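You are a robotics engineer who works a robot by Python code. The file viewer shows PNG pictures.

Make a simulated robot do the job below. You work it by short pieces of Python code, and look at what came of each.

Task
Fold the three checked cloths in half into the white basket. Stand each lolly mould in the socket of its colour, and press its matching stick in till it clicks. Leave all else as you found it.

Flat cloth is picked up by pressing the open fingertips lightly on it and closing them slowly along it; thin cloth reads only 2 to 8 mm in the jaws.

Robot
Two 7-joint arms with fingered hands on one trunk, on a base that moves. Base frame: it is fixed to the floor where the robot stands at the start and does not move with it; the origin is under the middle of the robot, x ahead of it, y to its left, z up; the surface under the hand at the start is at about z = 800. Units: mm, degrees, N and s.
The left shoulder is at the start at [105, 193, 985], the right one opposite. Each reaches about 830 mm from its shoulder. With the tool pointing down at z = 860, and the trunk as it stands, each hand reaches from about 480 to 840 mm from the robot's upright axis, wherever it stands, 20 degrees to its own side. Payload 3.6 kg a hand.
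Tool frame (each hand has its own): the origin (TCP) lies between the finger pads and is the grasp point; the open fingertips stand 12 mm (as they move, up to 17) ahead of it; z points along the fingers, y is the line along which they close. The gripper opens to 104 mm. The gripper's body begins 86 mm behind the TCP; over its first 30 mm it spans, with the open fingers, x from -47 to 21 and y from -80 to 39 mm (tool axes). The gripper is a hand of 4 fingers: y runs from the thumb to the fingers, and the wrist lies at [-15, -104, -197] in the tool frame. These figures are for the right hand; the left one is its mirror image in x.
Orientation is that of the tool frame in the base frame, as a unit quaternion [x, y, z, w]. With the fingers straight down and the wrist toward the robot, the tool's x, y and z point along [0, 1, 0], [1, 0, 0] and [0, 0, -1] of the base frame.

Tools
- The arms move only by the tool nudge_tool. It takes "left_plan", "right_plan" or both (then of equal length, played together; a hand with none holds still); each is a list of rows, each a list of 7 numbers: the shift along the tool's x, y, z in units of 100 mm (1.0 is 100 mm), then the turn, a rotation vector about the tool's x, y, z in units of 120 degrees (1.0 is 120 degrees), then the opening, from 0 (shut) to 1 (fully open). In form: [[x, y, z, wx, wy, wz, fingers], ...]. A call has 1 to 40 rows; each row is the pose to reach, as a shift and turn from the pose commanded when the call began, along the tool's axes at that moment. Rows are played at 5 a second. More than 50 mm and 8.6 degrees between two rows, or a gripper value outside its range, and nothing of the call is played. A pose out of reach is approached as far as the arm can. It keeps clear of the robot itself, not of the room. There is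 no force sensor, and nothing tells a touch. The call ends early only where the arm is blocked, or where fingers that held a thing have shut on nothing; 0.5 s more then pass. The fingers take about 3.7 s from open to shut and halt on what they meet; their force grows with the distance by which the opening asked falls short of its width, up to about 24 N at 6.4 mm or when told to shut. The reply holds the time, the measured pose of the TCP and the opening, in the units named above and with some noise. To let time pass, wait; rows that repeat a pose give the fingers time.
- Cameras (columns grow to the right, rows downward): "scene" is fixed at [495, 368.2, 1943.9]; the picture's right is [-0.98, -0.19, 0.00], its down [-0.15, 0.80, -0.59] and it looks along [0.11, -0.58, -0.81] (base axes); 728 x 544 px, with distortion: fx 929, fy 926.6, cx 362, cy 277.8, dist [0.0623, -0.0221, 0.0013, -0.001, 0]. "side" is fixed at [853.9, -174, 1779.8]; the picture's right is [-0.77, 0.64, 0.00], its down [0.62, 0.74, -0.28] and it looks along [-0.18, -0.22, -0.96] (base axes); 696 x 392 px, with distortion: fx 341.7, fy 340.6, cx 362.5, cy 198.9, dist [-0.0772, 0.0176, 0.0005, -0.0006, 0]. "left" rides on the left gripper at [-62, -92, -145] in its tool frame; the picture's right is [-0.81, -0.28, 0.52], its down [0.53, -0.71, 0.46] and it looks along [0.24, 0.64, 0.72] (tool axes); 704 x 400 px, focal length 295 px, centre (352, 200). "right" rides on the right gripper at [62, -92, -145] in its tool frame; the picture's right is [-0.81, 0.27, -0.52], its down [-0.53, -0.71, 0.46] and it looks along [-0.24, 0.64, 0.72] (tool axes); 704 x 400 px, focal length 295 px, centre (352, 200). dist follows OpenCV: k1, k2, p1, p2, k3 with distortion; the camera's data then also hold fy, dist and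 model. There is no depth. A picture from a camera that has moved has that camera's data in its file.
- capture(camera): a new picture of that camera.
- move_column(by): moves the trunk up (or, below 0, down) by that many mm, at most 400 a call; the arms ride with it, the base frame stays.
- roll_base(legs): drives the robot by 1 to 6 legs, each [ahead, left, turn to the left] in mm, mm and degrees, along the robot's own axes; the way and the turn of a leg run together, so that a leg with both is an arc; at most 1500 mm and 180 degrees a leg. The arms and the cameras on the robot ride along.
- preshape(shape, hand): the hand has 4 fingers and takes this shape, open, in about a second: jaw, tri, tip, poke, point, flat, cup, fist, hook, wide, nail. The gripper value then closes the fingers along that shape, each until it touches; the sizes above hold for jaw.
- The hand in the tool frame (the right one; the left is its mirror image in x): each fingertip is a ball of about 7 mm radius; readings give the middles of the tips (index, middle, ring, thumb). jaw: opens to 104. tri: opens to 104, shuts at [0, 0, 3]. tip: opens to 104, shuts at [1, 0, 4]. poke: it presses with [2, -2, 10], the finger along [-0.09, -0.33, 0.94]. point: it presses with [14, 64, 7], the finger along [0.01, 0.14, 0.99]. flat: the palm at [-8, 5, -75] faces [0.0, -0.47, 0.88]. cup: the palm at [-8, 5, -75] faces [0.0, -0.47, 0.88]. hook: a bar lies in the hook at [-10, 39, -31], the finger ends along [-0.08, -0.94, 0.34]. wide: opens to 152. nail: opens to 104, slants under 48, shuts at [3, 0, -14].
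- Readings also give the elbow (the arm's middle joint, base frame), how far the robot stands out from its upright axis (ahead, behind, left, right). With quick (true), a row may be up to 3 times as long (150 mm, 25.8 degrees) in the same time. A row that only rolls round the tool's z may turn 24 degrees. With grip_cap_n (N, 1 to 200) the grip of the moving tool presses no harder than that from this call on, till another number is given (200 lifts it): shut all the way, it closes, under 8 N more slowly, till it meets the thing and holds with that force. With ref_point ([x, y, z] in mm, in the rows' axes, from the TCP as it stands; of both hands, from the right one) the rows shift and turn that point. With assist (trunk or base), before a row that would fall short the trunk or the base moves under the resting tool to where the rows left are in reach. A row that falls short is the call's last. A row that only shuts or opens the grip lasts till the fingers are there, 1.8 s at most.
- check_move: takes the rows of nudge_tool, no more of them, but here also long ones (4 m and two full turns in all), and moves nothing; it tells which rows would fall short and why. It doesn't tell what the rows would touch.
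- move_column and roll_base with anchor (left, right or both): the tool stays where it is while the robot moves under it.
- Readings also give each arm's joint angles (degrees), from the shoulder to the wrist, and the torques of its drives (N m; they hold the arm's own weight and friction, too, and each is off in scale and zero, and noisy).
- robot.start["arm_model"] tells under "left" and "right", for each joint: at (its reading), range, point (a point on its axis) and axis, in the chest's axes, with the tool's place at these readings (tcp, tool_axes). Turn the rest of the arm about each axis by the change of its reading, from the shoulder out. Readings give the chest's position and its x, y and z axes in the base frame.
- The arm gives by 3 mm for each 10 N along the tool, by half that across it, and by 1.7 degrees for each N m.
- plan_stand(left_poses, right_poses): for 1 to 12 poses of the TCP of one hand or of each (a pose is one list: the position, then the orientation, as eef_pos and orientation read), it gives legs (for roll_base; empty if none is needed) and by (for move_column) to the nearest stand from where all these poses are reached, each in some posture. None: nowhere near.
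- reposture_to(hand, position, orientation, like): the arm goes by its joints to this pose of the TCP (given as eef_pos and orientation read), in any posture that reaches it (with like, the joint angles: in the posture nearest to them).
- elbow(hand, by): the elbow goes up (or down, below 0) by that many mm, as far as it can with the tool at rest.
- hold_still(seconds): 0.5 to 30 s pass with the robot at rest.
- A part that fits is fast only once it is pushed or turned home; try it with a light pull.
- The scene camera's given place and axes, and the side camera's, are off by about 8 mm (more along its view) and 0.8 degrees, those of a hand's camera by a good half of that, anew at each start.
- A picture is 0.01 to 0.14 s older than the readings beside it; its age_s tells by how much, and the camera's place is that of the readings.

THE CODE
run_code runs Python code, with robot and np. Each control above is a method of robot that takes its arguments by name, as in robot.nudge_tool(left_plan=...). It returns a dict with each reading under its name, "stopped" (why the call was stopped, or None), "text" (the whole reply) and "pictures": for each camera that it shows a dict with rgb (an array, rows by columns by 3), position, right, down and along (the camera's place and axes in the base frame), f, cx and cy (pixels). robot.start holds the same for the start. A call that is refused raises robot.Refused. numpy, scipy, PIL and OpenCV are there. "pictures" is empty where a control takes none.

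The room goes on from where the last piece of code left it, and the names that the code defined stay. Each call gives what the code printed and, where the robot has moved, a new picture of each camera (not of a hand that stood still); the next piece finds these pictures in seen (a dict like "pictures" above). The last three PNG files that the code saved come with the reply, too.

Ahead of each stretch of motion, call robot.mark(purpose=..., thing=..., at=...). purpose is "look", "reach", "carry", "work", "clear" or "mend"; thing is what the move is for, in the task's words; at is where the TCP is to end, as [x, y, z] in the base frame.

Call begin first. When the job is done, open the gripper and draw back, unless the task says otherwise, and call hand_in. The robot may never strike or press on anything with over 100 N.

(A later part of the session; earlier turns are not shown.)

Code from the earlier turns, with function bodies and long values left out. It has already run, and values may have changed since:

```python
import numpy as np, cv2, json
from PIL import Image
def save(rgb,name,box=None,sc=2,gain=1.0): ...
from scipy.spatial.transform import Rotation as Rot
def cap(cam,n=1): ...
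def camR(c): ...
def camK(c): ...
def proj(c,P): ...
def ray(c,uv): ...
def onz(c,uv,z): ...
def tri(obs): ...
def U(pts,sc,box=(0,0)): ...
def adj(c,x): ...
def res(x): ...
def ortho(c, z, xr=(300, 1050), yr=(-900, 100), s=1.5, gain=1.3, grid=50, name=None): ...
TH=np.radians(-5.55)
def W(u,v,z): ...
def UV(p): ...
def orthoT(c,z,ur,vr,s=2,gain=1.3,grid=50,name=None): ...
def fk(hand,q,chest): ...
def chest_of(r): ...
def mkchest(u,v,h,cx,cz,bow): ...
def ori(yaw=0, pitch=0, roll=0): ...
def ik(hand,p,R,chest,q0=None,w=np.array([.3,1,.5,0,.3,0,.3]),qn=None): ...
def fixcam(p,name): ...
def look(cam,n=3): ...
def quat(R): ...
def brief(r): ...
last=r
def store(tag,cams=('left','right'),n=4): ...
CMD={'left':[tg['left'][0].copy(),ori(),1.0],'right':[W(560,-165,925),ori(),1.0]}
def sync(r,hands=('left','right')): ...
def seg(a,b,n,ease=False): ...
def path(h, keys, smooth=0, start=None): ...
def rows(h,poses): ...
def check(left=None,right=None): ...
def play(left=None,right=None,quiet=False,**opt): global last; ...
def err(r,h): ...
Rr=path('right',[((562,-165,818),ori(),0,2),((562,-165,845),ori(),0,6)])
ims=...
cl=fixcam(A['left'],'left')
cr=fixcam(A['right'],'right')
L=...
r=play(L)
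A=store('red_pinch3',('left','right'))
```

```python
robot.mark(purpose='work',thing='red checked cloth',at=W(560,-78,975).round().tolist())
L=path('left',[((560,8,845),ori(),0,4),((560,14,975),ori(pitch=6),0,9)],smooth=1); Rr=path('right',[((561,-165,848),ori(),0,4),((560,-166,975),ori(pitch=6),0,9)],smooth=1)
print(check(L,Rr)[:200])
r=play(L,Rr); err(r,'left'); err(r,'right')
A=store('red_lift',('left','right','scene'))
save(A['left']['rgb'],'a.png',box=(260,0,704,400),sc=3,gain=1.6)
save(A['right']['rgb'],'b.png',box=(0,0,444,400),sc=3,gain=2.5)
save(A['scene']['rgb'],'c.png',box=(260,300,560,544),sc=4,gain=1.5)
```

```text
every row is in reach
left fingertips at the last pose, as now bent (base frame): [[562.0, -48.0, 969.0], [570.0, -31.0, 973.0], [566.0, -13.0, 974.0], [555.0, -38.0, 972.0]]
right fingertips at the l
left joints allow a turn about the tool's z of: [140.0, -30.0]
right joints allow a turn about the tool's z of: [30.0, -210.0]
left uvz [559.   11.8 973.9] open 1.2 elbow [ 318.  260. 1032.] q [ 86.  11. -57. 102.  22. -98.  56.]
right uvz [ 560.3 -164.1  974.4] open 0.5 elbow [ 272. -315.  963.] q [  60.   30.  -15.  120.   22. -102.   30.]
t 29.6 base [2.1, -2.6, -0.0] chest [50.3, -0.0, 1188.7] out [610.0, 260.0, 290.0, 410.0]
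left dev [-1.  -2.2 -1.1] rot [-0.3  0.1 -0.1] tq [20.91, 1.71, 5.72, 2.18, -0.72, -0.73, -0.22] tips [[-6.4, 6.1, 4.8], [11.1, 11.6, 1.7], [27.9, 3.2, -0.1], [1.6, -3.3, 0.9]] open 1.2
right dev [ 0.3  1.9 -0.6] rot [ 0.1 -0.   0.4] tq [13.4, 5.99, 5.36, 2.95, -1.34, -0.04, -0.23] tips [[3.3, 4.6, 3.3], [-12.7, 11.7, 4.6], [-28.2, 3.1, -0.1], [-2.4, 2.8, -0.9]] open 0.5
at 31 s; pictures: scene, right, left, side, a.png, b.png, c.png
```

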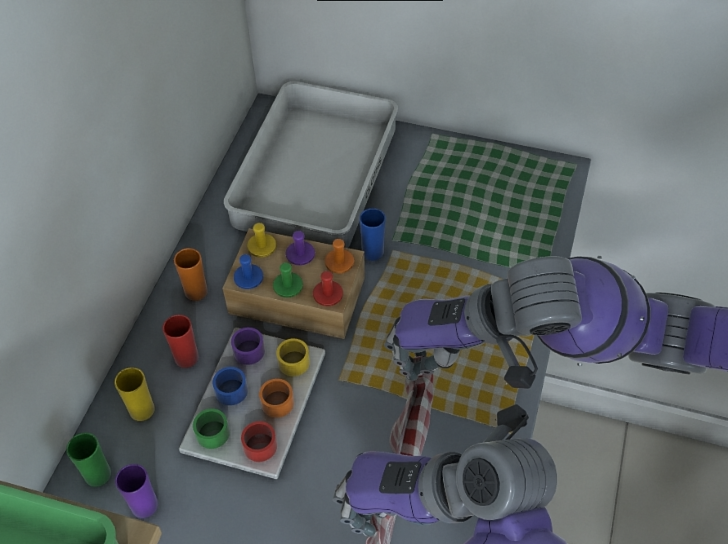

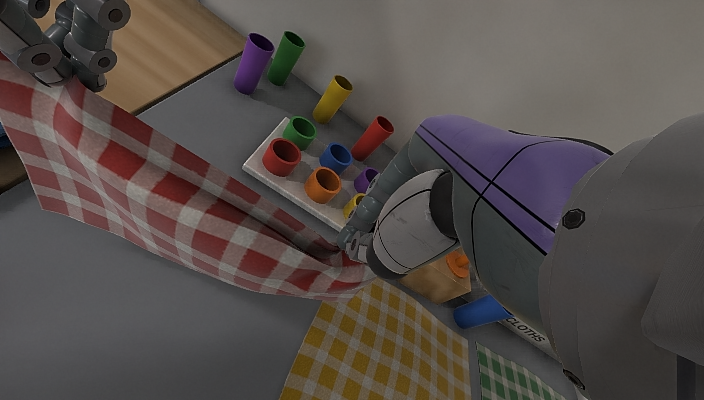

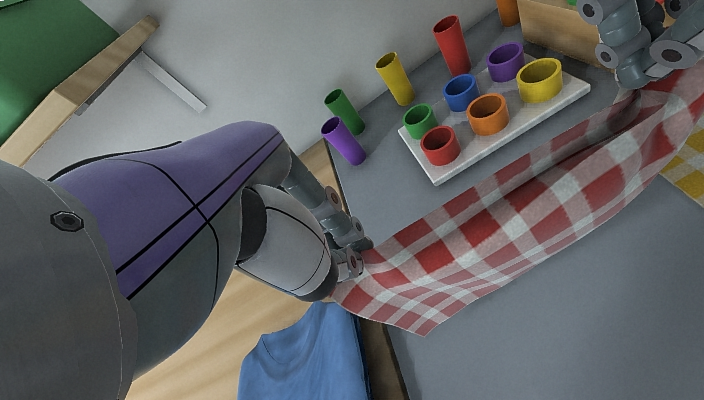

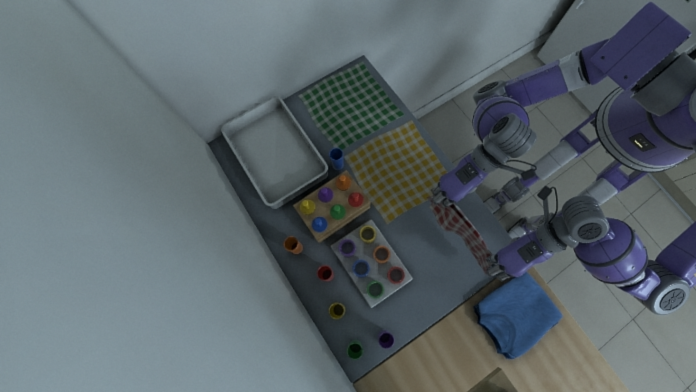

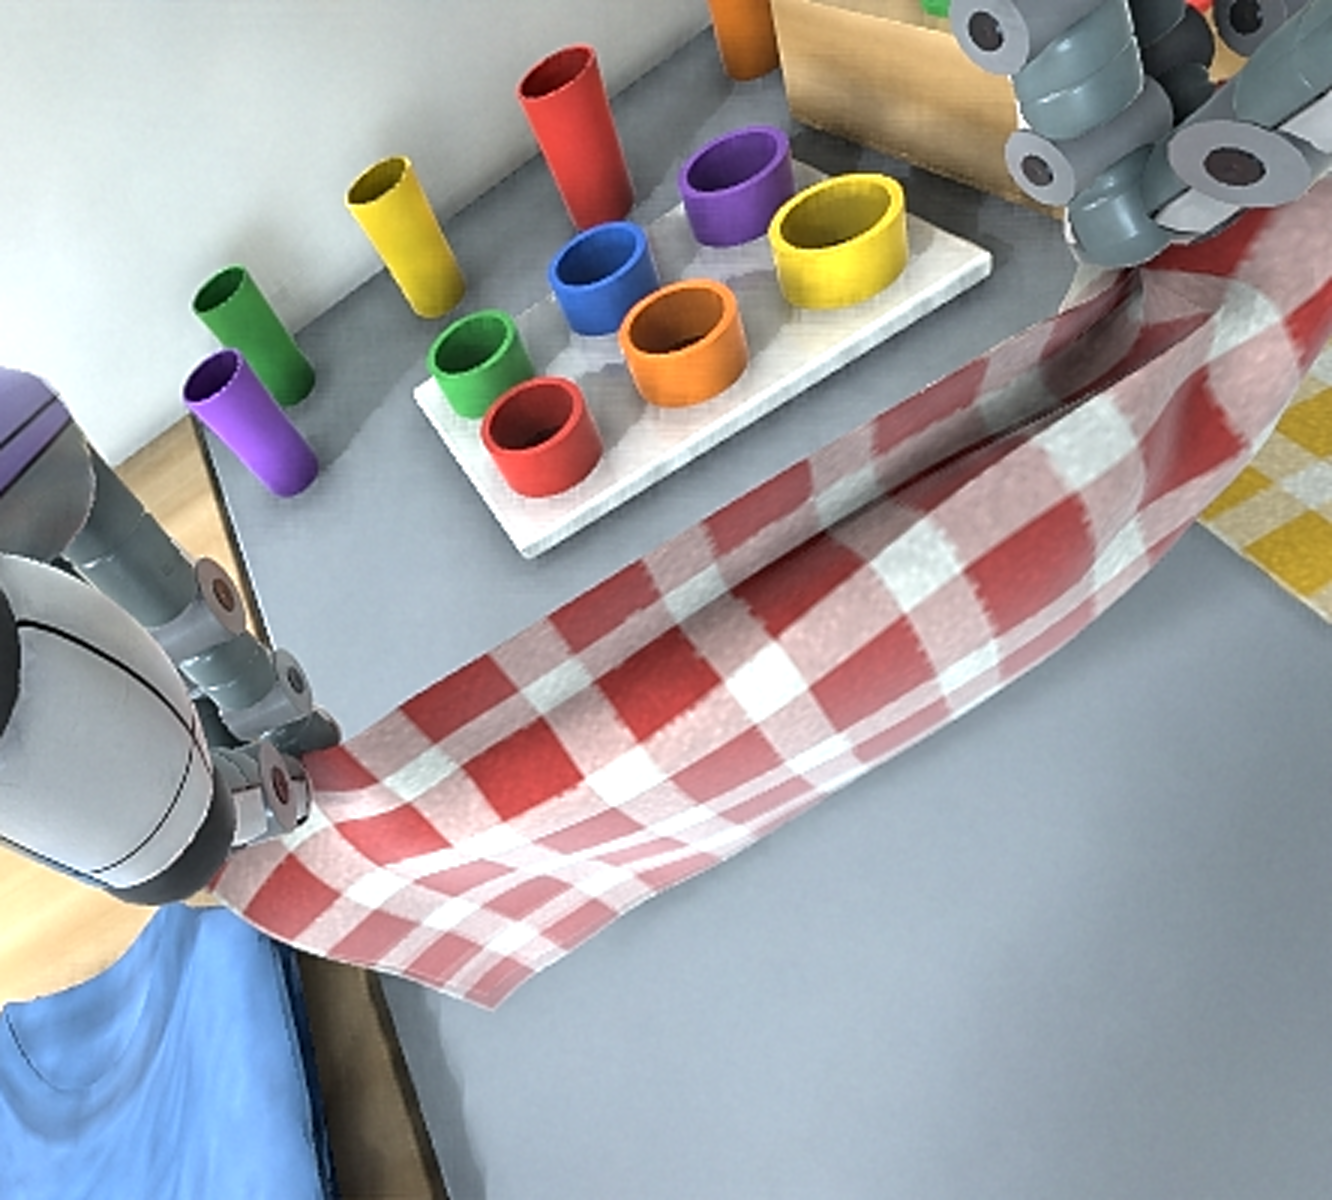

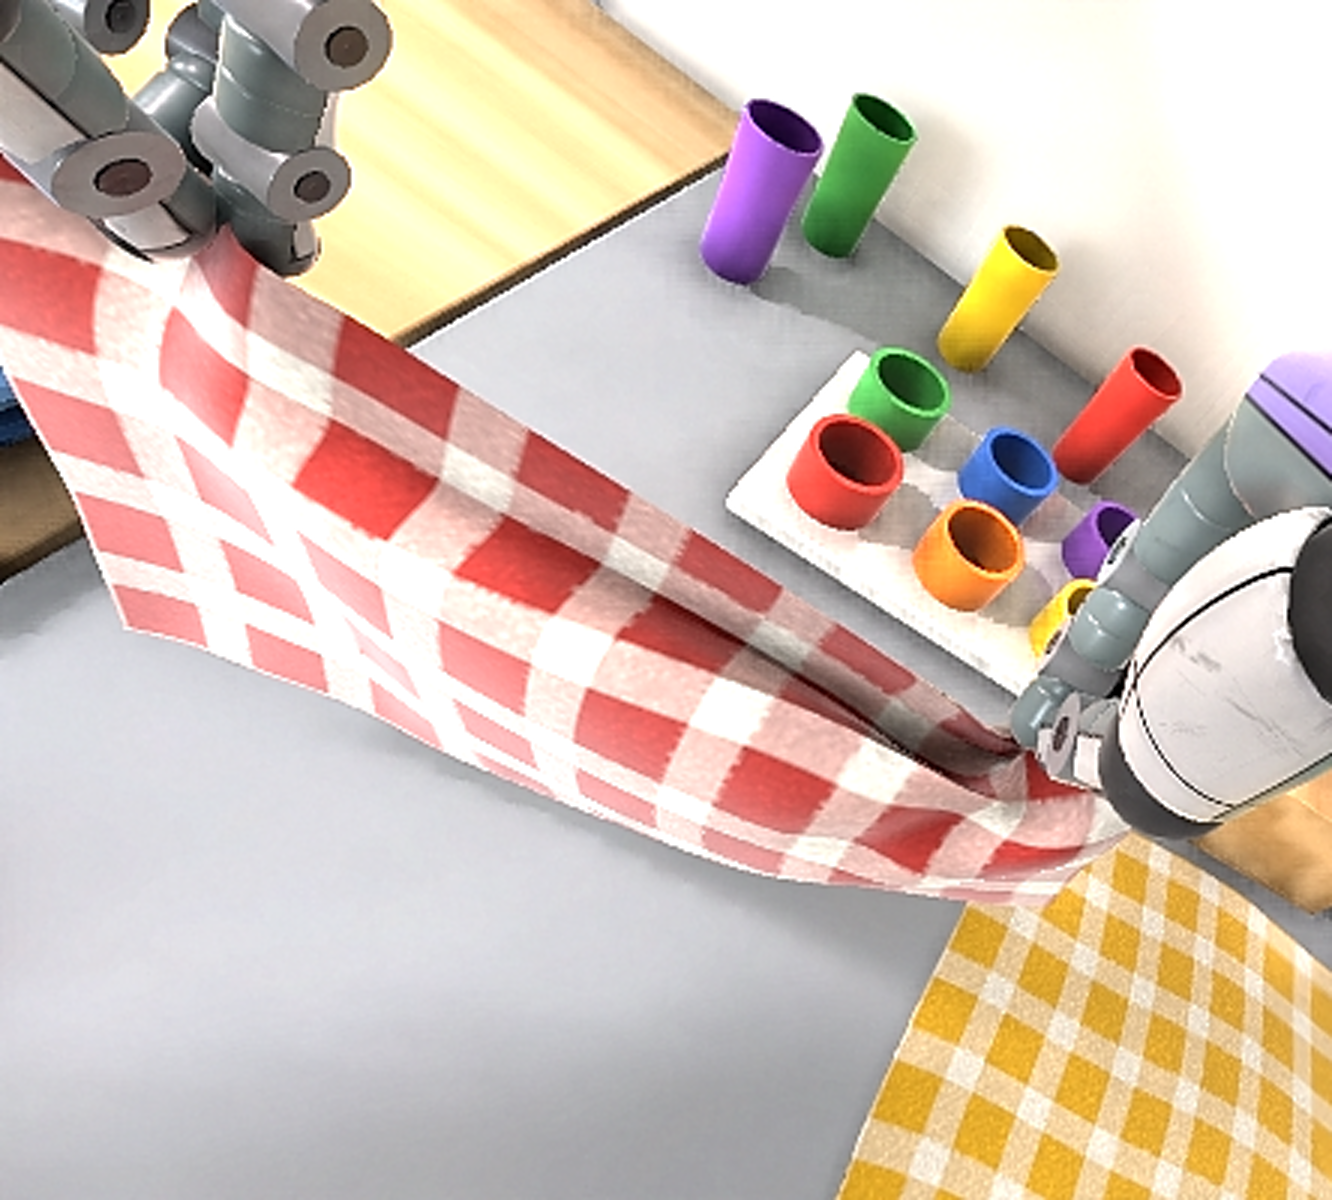

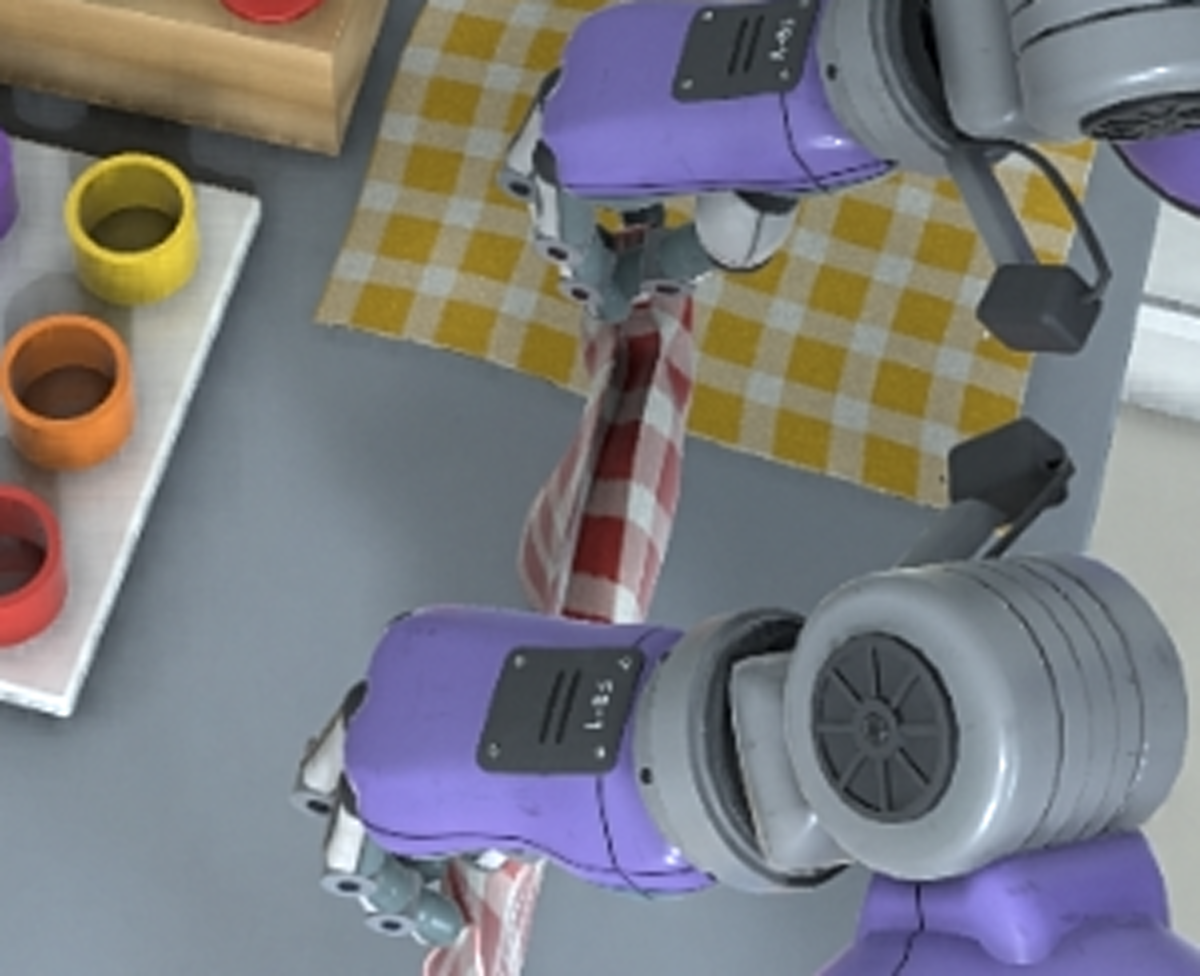

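```python
cl=fixcam(A['left'],'left'); cr=fixcam(A['right'],'right')
p,e=tri([(cl,np.array((495,1008))/3+[260,0]),(cr,np.array((125,628))/3)]); print(UV(p),e)
qn={h:np.array(last[h+'_joint angles']) for h in('left','right')}
for st in((230,-280,-17),(280,-260,-12),(280,-230,-18),(300,-260,-5),(260,-230,-25)):
    ch=mkchest(*st,50,1189,27.1); print(st)
    for nm,u,z,pt in(('hi',740,1055,15),('far',905,950,15),('end',790,822,5)):
        s=nm
        for h,v in(('left',-503),('right',-678)):
            q,e,pts=ik(h,W(u,v,z),ori(pitch=pt),ch,q0=qn[h],qn=qn[h],w=np.ones(7)); s+=f' | {h} {q.round()} e{e:.0f} elb {UV(pts[3]).round()}'
        print(s)
```

```text
[542.3  19.2 861.2] [array([-0. , -0.1]), array([-0.1,  0. ])]
(230, -280, -17)
hi | left [ 106.    3.  -72.   97.   25. -115.   85.] e0 elb [ 643. -218. 1130.] | right [ 71.  31.  -8. 106.  42. -89.   4.] e0 elb [ 391. -695. 1006.]
far | left [ 95.  -1. -61.  59.   7. -80.  67.] e0 elb [ 622. -233. 1074.] | right [ 85.  14. -18.  55.  34. -58. -12.] e0 elb [ 480. -629. 1043.]
end | left [ 78.   1. -65.  73.   5. -87.  76.] e0 elb [ 584. -212.  994.] | right [ 63.  24. -19.  76.  35. -63.  -6.] e0 elb [ 387. -651.  960.]
(280, -260, -12)
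hi | left [ 113.   -7.  -79.   94.   33. -115.   95.] e0 elb [ 671. -216. 1162.] | right [ 58.  39.   9. 116.  49. -94.   3.] e0 elb [ 411. -688.  989.]
far | left [ 94. -10. -64.  60.   5. -84.  70.] e0 elb [ 647. -222. 1071.] | right [ 72.  28. -12.  77.  38. -66.  -7.] e0 elb [ 490. -644. 1002.]
end | left [ 77.  -8. -70.  72.   2. -90.  78.] e0 elb [ 606. -206.  991.] | right [ 48.  34.  -9.  91.  40. -65.  -4.] e0 elb [ 388. -656.  948.]
(280, -230, -18)
hi | left [ 115.   -5.  -81.   92.   36. -115.   98.] e0 elb [ 679. -217. 1172.] | right [ 66.  36.   1. 108.  49. -91.  -1.] e0 elb [ 399. -665. 1001.]
far | left [ 94.  -7. -63.  59.   5. -86.  72.] e0 elb [ 658. -218. 1073.] | right [ 80.  21. -14.  64.  39. -63. -15.] e0 elb [ 491. -611. 1023.]
end | left [ 78.  -7. -68.  70.   2. -91.  81.] e0 elb [ 617. -204.  995.] | right [ 57.  29. -13.  81.  41. -64. -12.] e0 elb [ 393. -624.  955.]
(300, -260, -5)
hi | left [ 111.  -17.  -78.   91.   30. -115.   92.] e0 elb [ 662. -216. 1153.] | right [  49.   38.   28.  123.   50. -102.   -0.] e0 elb [ 443. -670.  969.]
far | left [ 94. -19. -67.  55.   5. -82.  70.] e0 elb [ 640. -224. 1078.] | right [ 60.  37.  -2.  89.  41. -69.  -4.] e0 elb [ 495. -658.  987.]
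end | left [ 76. -16. -74.  68.   2. -89.  78.] e0 elb [ 600. -207.  996.] | right [ 34.  38.   6. 100.  42. -66.  -4.] e0 elb [ 389. -658.  942.]
(260, -230, -25)
hi | left [ 116.    5.  -82.   96.   39. -115.  100.] e0 elb [ 686. -218. 1180.] | right [ 75.  27. -10.  99.  46. -88.  -4.] e0 elb [ 387. -655. 1014.]
far | left [ 93.   3. -60.  65.   5. -87.  72.] e0 elb [ 663. -217. 1066.] | right [ 91.   8. -17.  44.  38. -56. -23.] e0 elb [ 487. -589. 1066.]
end | left [ 77.   2. -64.  75.   3. -92.  81.] e0 elb [ 622. -203.  990.] | right [ 67.  19. -19.  68.  39. -62. -16.] e0 elb [ 395. -607.  970.]
at 31 s; pictures: none, as the robot has not moved
```

```python
def basepose(r):
    ax=np.array(r['chest axes']); hd=np.arctan2(-ax[1][0],ax[1][1])
    x,y,_=r['robot x, y, heading']; return np.array([x,y]),hd
def leg_to(r,u,v,h):
    p,hd=basepose(r); t=W(u,v,0)[:2]; th=np.radians(h)+TH-hd
    d=np.array([[np.cos(hd),np.sin(hd)],[-np.sin(hd),np.cos(hd)]])@(t-p)
    M=np.eye(2) if abs(th)<1e-4 else np.array([[np.sin(th),-(1-np.cos(th))],[1-np.cos(th),np.sin(th)]])/th
    a=np.linalg.solve(M,d); return [float(a[0]),float(a[1]),float(np.degrees(th))]
def stand(r):
    p,hd=basepose(r); return np.r_[UV(np.r_[p,0])[:2],np.degrees(hd-TH)]
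robot.mark(purpose='carry',thing='red checked cloth',at=W(800,-590,825).round().tolist())
L=path('left',[((570,9,1065),ori(pitch=20),0,7)]); Rr=path('right',[((570,-166,1065),ori(pitch=20),0,7)])
print(check(L,Rr)[:60])
r=play(L,Rr); err(r,'left'); err(r,'right')
print(leg_to(r,265,-235,-20))
```

```text
every row is in reach
left fingertips at the last pose, as n
left joints allow a turn about the tool's z of: [210.0, -30.0]
right joints allow a turn about the tool's z of: [20.0, -230.0]
left uvz [ 569.3    8.7 1064.1] open 1.2 elbow [ 335.  268. 1074.] q [ 94.  12. -59. 109.  18. -99.  59.]
right uvz [ 569.9 -164.9 1064.2] open 0.5 elbow [ 292. -317.  985.] q [  66.   30.  -14.  127.   19. -102.   30.]
t 32.6 base [2.1, -2.6, -0.0] chest [49.8, -0.1, 1190.1] out [610.0, 260.0, 300.0, 420.0]
left dev [-0.7 -0.3 -0.9] rot [ 0.2 -0.  -0.3] tq [20.59, 0.15, 5.45, 1.39, -0.7, -0.3, -0.04] tips [[-6.4, 6.1, 4.8], [11.1, 11.6, 1.7], [27.9, 3.2, -0.1], [1.6, -3.3, 0.9]] open 1.2
right dev [-0.1  1.1 -0.8] rot [-0.1  0.   0. ] tq [12.56, 5.34, 4.69, 2.47, -1.11, 0.57, -0.1] tips [[3.3, 4.6, 3.3], [-12.7, 11.7, 4.6], [-28.2, 3.1, -0.1], [-2.4, 2.8, -0.9]] open 0.5
[292.2433866913304, -199.38268878486306, -25.55]
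at 33 s; pictures: scene, right, left, side
```

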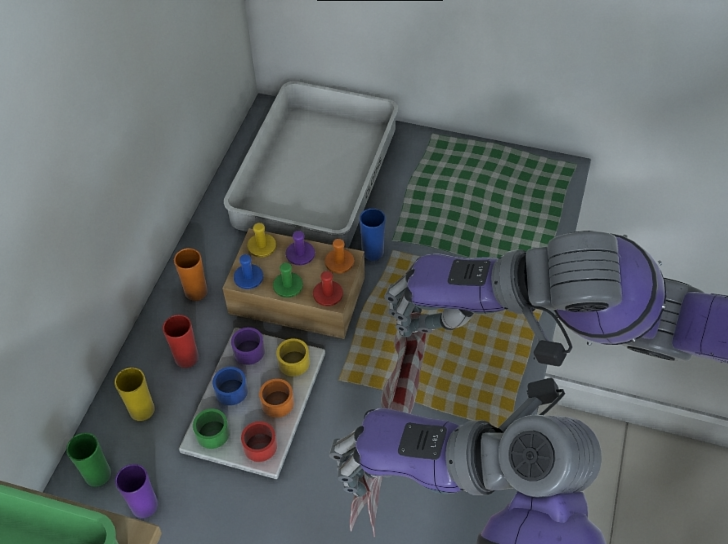

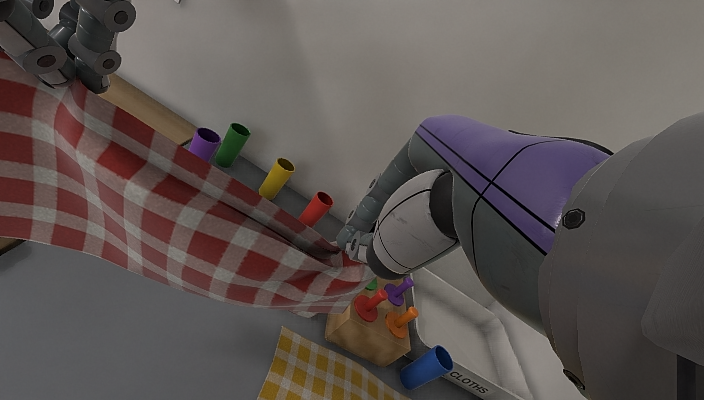

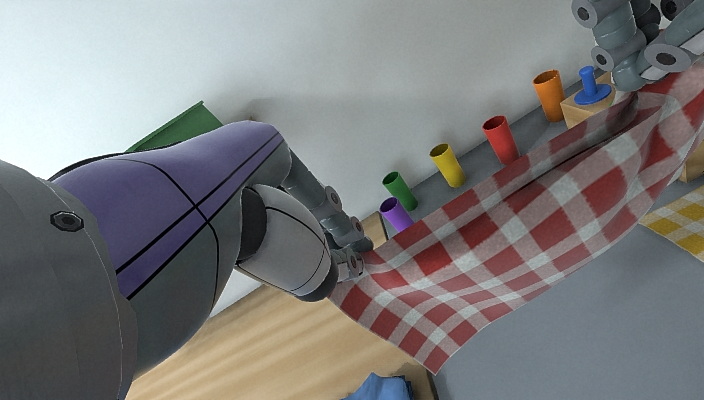

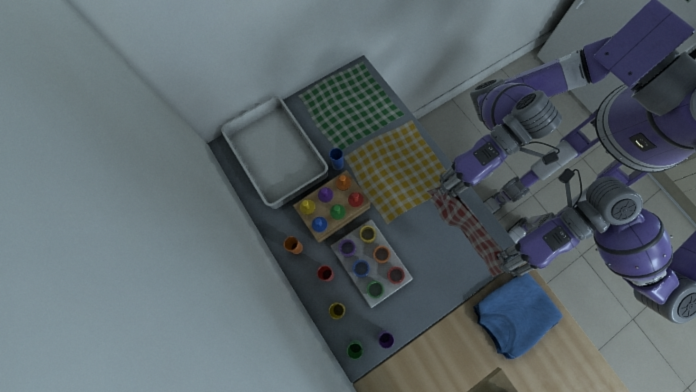

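```python
def roll(legs,**k):
    global last
    r=robot.roll_base(legs=legs,**k); last=r; sync(r); brief(r); print('stand',stand(r)); return r
r=roll([leg_to(last,265,-235,-20)])
```

```text
left uvz [ 789.4 -465.1 1064. ] open 1.2 elbow [ 685. -131. 1074.] q [ 94.  12. -59. 109.  18. -99.  59.]
right uvz [ 717.3 -622.8 1063.8] open 0.5 elbow [ 400. -643.  985.] q [  66.   30.  -14.  127.   19. -101.   30.]
t 35.8 base [246.8, -259.4, -24.9] chest [290.7, -279.5, 1190.1] out [610.0, 260.0, 300.0, 420.0]
stand [ 270.7 -234.3  -19.3]
at 36 s; pictures: scene, right, left, side
```

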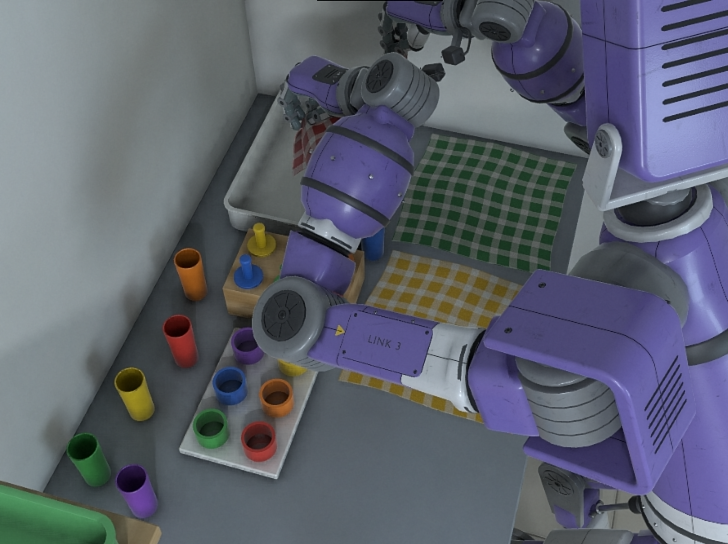

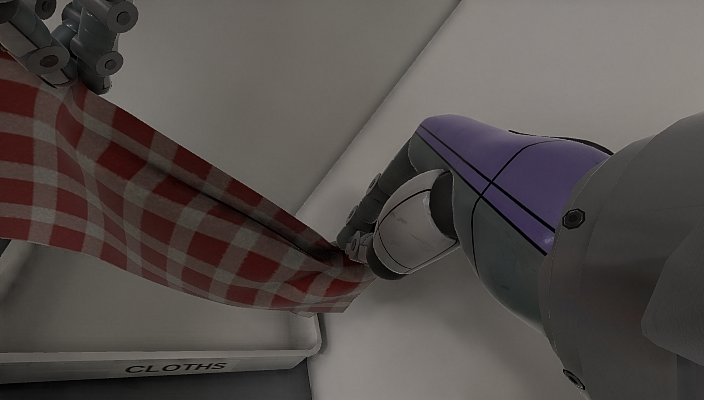

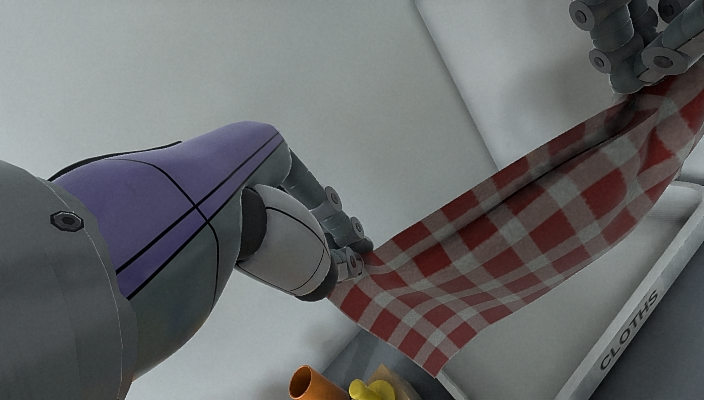

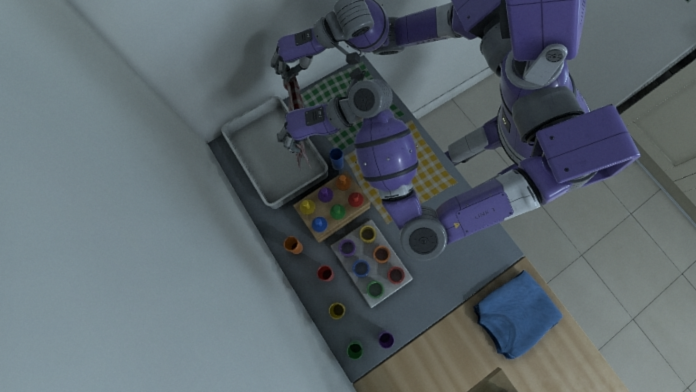

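```python
st=A['left']['state']; Rl=Rot.from_quat(st['left_orientation']).as_matrix(); pl=np.array(st['left_eef_pos'])
for nm,a,b in(('thumb disc',(287,783),(122,178)),('index dip',(293,678),(312,187)),('index pip',(222,595),(345,45))):
    p,e=tri([(cl,np.array(a)/3+[260,0]),(cr,np.array(b)/3)]); print(nm,Rl.T@(p-pl),e)
def pairposes(keys,start,smooth=1):
    # state: u,v,z,yaw,pitch,roll,spacing,open ; keys: (state,rows)
    X=[np.array(start,float)]
    for s,n in keys:
        s=np.array([X[-1][i] if x is None else x for i,x in enumerate(s)],float); a=X[-1]
        X+=[a+(s-a)*i/n for i in range(1,n+1)]
    X=np.array(X)
    for k in range(smooth): X[1:-1,:7]=.25*X[:-2,:7]+.5*X[1:-1,:7]+.25*X[2:,:7]
    L=[];R=[]
    for u,v,z,yw,pt,rl,sp,g in X[1:]:
        d=np.array([-np.sin(np.radians(yw)),np.cos(np.radians(yw)),0])*sp/2; c=np.array([u,v,z])
        L.append([W(*(c+d)),ori(yw,pt,rl),g]); R.append([W(*(c-d)),ori(yw,pt,rl),g])
    return L,R
def pairnow(pitch,roll=0,sp=None,g=0):
    a=UV(CMD['left'][0]);b=UV(CMD['right'][0]);c=(a+b)/2;d=a-b
    return [c[0],c[1],c[2],np.degrees(np.arctan2(-d[0],d[1])),pitch,roll,sp or np.linalg.norm(d),g]
s0=pairnow(20); print(np.array(s0))
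L,Rr=pairposes([((850,-583,1030,-4,18,0,174,0),6),((918,-585,975,0,15,0,174,0),5),((920,-585,945,0,15,0,174,0),3)],s0,smooth=2)
print(check(L,Rr))
```

```text
thumb disc [-13.1 -17.9 -29.6] [array([-1. , -2.4]), array([-2.7,  2. ])]
index dip [-16.2   7.2 -18.3] [array([-0.9, -1.8]), array([-1.6,  1.6])]
index pip [-17.4  13.5 -41.3] [array([-1.5, -2.8]), array([-2.4,  2.9])]
[ 753.3 -544.  1063.9  -24.6   20.     0.   173.4    0. ]
every row is in reach
left fingertips at the last pose, as now bent (base frame): [[873.0, -592.0, 942.0], [880.0, -575.0, 946.0], [873.0, -557.0, 946.0], [866.0, -582.0, 944.0]]
right fingertips at the last pose, as now bent (base frame): [[856.0, -755.0, 944.0], [862.0, -772.0, 944.0], [851.0, -786.0, 946.0], [853.0, -761.0, 947.0]]
at 37 s; pictures: scene, side
```

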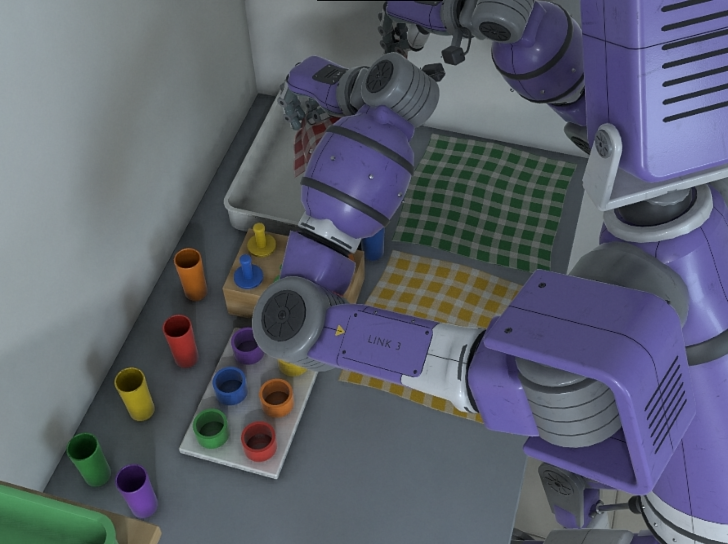

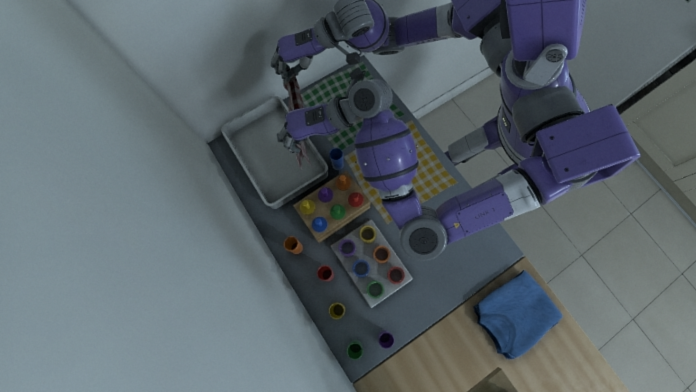

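```python
r=play(L,Rr); err(r,'left'); err(r,'right')
A=store('red_bask',('left','right','scene','side'),n=3)
save(A['scene']['rgb'],'c.png',box=(200,0,460,260),sc=4,gain=1.4)
save(A['side']['rgb'],'b.png',box=(200,40,400,240),sc=5,gain=1.6)
```

```text
left joints allow a turn about the tool's z of: [100.0, -30.0]
right joints allow a turn about the tool's z of: [40.0, -20.0]
left uvz [ 919.8 -498.4  945.9] open 1.2 elbow [ 669. -211. 1107.] q [102.  -2. -77.  56.  19. -80.  79.]
right uvz [ 920.1 -671.2  945.3] open 0.5 elbow [ 497. -605. 1046.] q [ 85.  17. -20.  54.  40. -57. -15.]
t 40.9 base [247.0, -259.6, -24.9] chest [290.6, -279.3, 1190.2] out [800.0, 260.0, 260.0, 350.0]
left dev [-0.2 -0.4  0.9] rot [-0.2 -0.2  0.1] tq [23.46, 0.1, 4.02, 1.21, -0.63, -0.53, -0.06] tips [[-6.8, 5.9, 4.7], [11.1, 11.6, 1.7], [27.9, 3.2, -0.1], [2.2, -1.6, 0.8]] open 1.2
right dev [0.1 0.8 0.3] rot [ 0.1 -0.1 -0.2] tq [20.66, 3.36, 3.33, 5.31, -0.31, 1.17, -0.16] tips [[3.3, 4.6, 3.3], [-12.7, 11.7, 4.6], [-28.2, 3.1, -0.1], [-2.4, 2.8, -0.9]] open 0.5
at 42 s; pictures: scene, right, left, side, c.png, b.png
```

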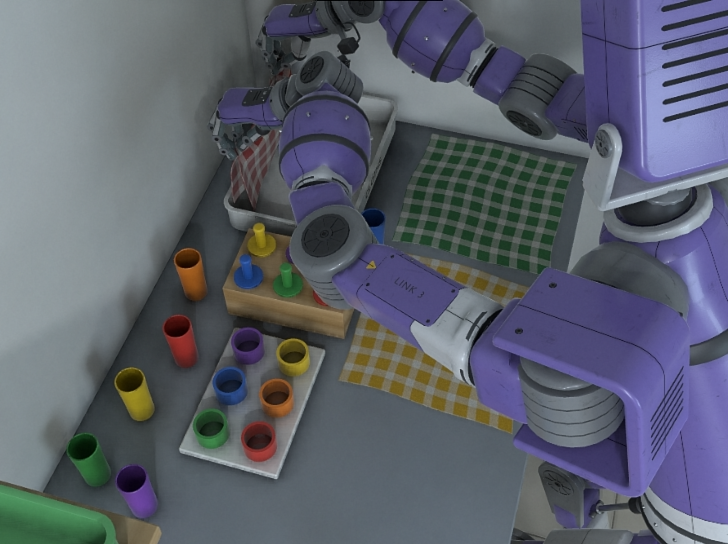

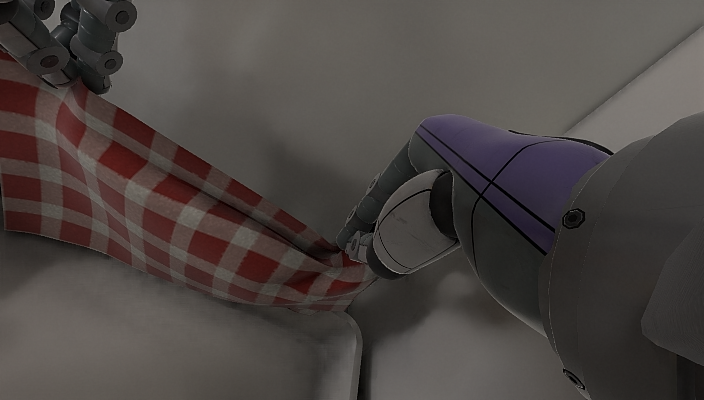

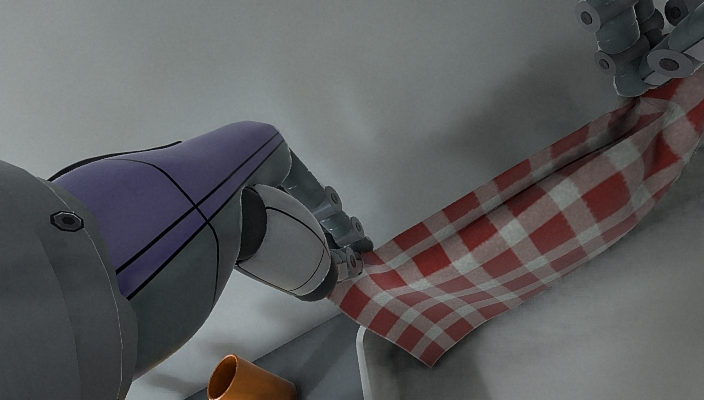

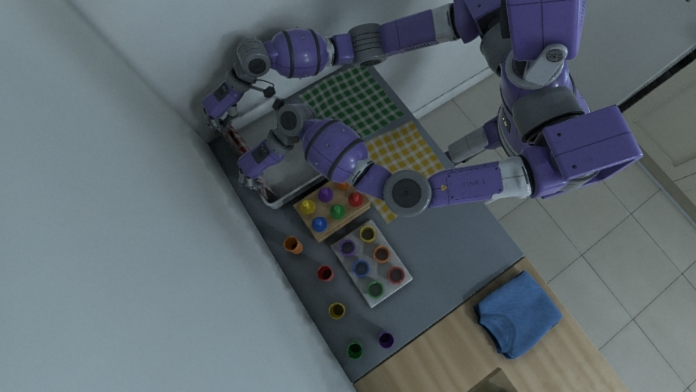

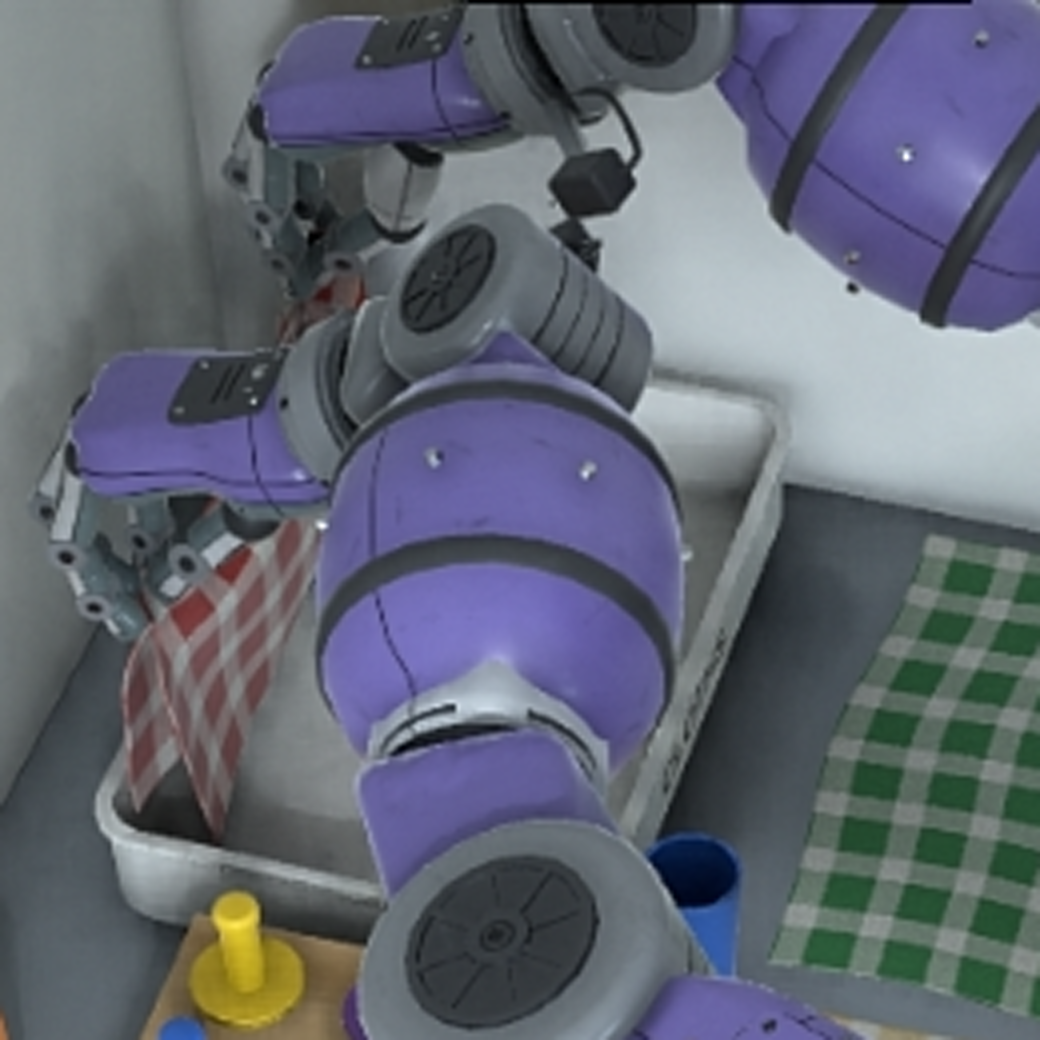

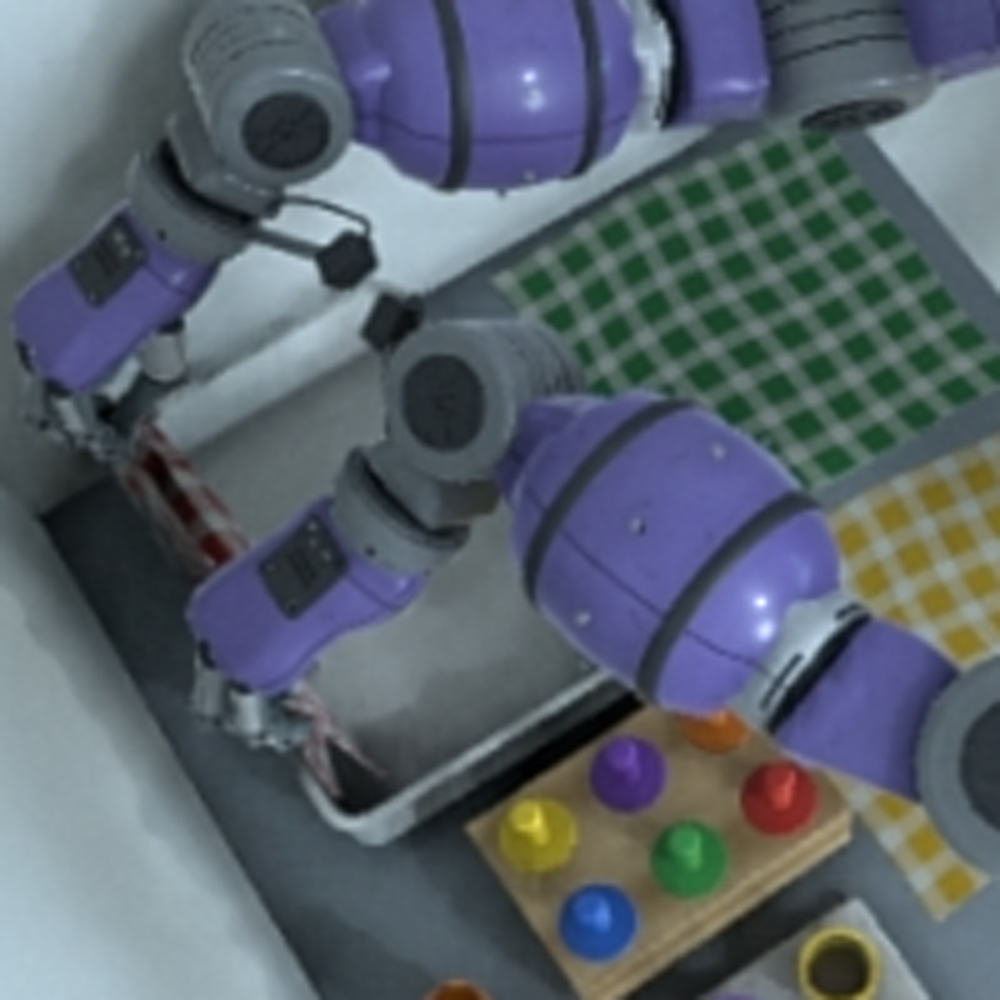

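```python
cs=fixcam(A['scene'],'scene'); cd=fixcam(A['side'],'side')
print(UV(tri([(cs,(218/4+200,838/4)),(cd,(385/5+200,775/5+40))])[0]),UV(tri([(cs,(138/4+200,810/4)),(cd,(338/5+200,795/5+40))])[0]))
robot.mark(purpose='work',thing='red checked cloth',at=W(805,-587,828).round().tolist())
L,Rr=pairposes([((912,-587,922,0,15,0,174,0),2),((885,-587,895,0,14,0,174,0),3),((840,-587,856,0,12,0,174,0),4),((806,-587,830,0,10,0,174,0),4)],pairnow(15),smooth=1)
print(check(L,Rr)[:50])
r=play(L,Rr); err(r,'left'); err(r,'right')
A=store('red_laid',('left','right','scene','side'),n=3)
save(A['scene']['rgb'],'c.png',box=(200,0,460,260),sc=4,gain=1.4)
save(A['side']['rgb'],'b.png',box=(200,40,400,240),sc=5,gain=1.6)
```

```text
[ 908.5 -471.5  822.6] [ 938.4 -470.4  832.9]
every row is in reach
left fingertips at the last 
left joints allow a turn about the tool's z of: [130.0, -40.0]
right joints allow a turn about the tool's z of: [40.0, -60.0]
left uvz [ 806.6 -500.7  830.8] open 1.2 elbow [ 648. -199. 1040.] q [ 90.  -1. -85.  71.  15. -88.  94.]
right uvz [ 807.  -673.3  830.9] open 0.5 elbow [ 390. -623.  959.] q [ 60.  27. -17.  78.  41. -58. -11.]
t 44.9 base [247.0, -259.6, -24.9] chest [290.6, -279.3, 1189.4] out [700.0, 260.0, 260.0, 400.0]
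left dev [ 0.6 -0.7  0.8] rot [-0.2 -0.5  0.1] tq [19.27, -2.19, 4.62, 1.94, -0.46, -0.88, -0.11] tips [[-6.8, 5.9, 4.7], [11.1, 11.6, 1.7], [27.9, 3.2, -0.1], [2.2, -1.6, 0.8]] open 1.2
right dev [1.  0.7 0.9] rot [ 0.  -0.4 -0.1] tq [15.15, 6.43, 4.8, 4.45, -0.5, 0.83, -0.2] tips [[3.3, 4.6, 3.3], [-12.7, 11.7, 4.6], [-28.2, 3.1, -0.1], [-2.4, 2.8, -0.9]] open 0.5
at 45 s; pictures: scene, right, left, side, c.png, b.png
```

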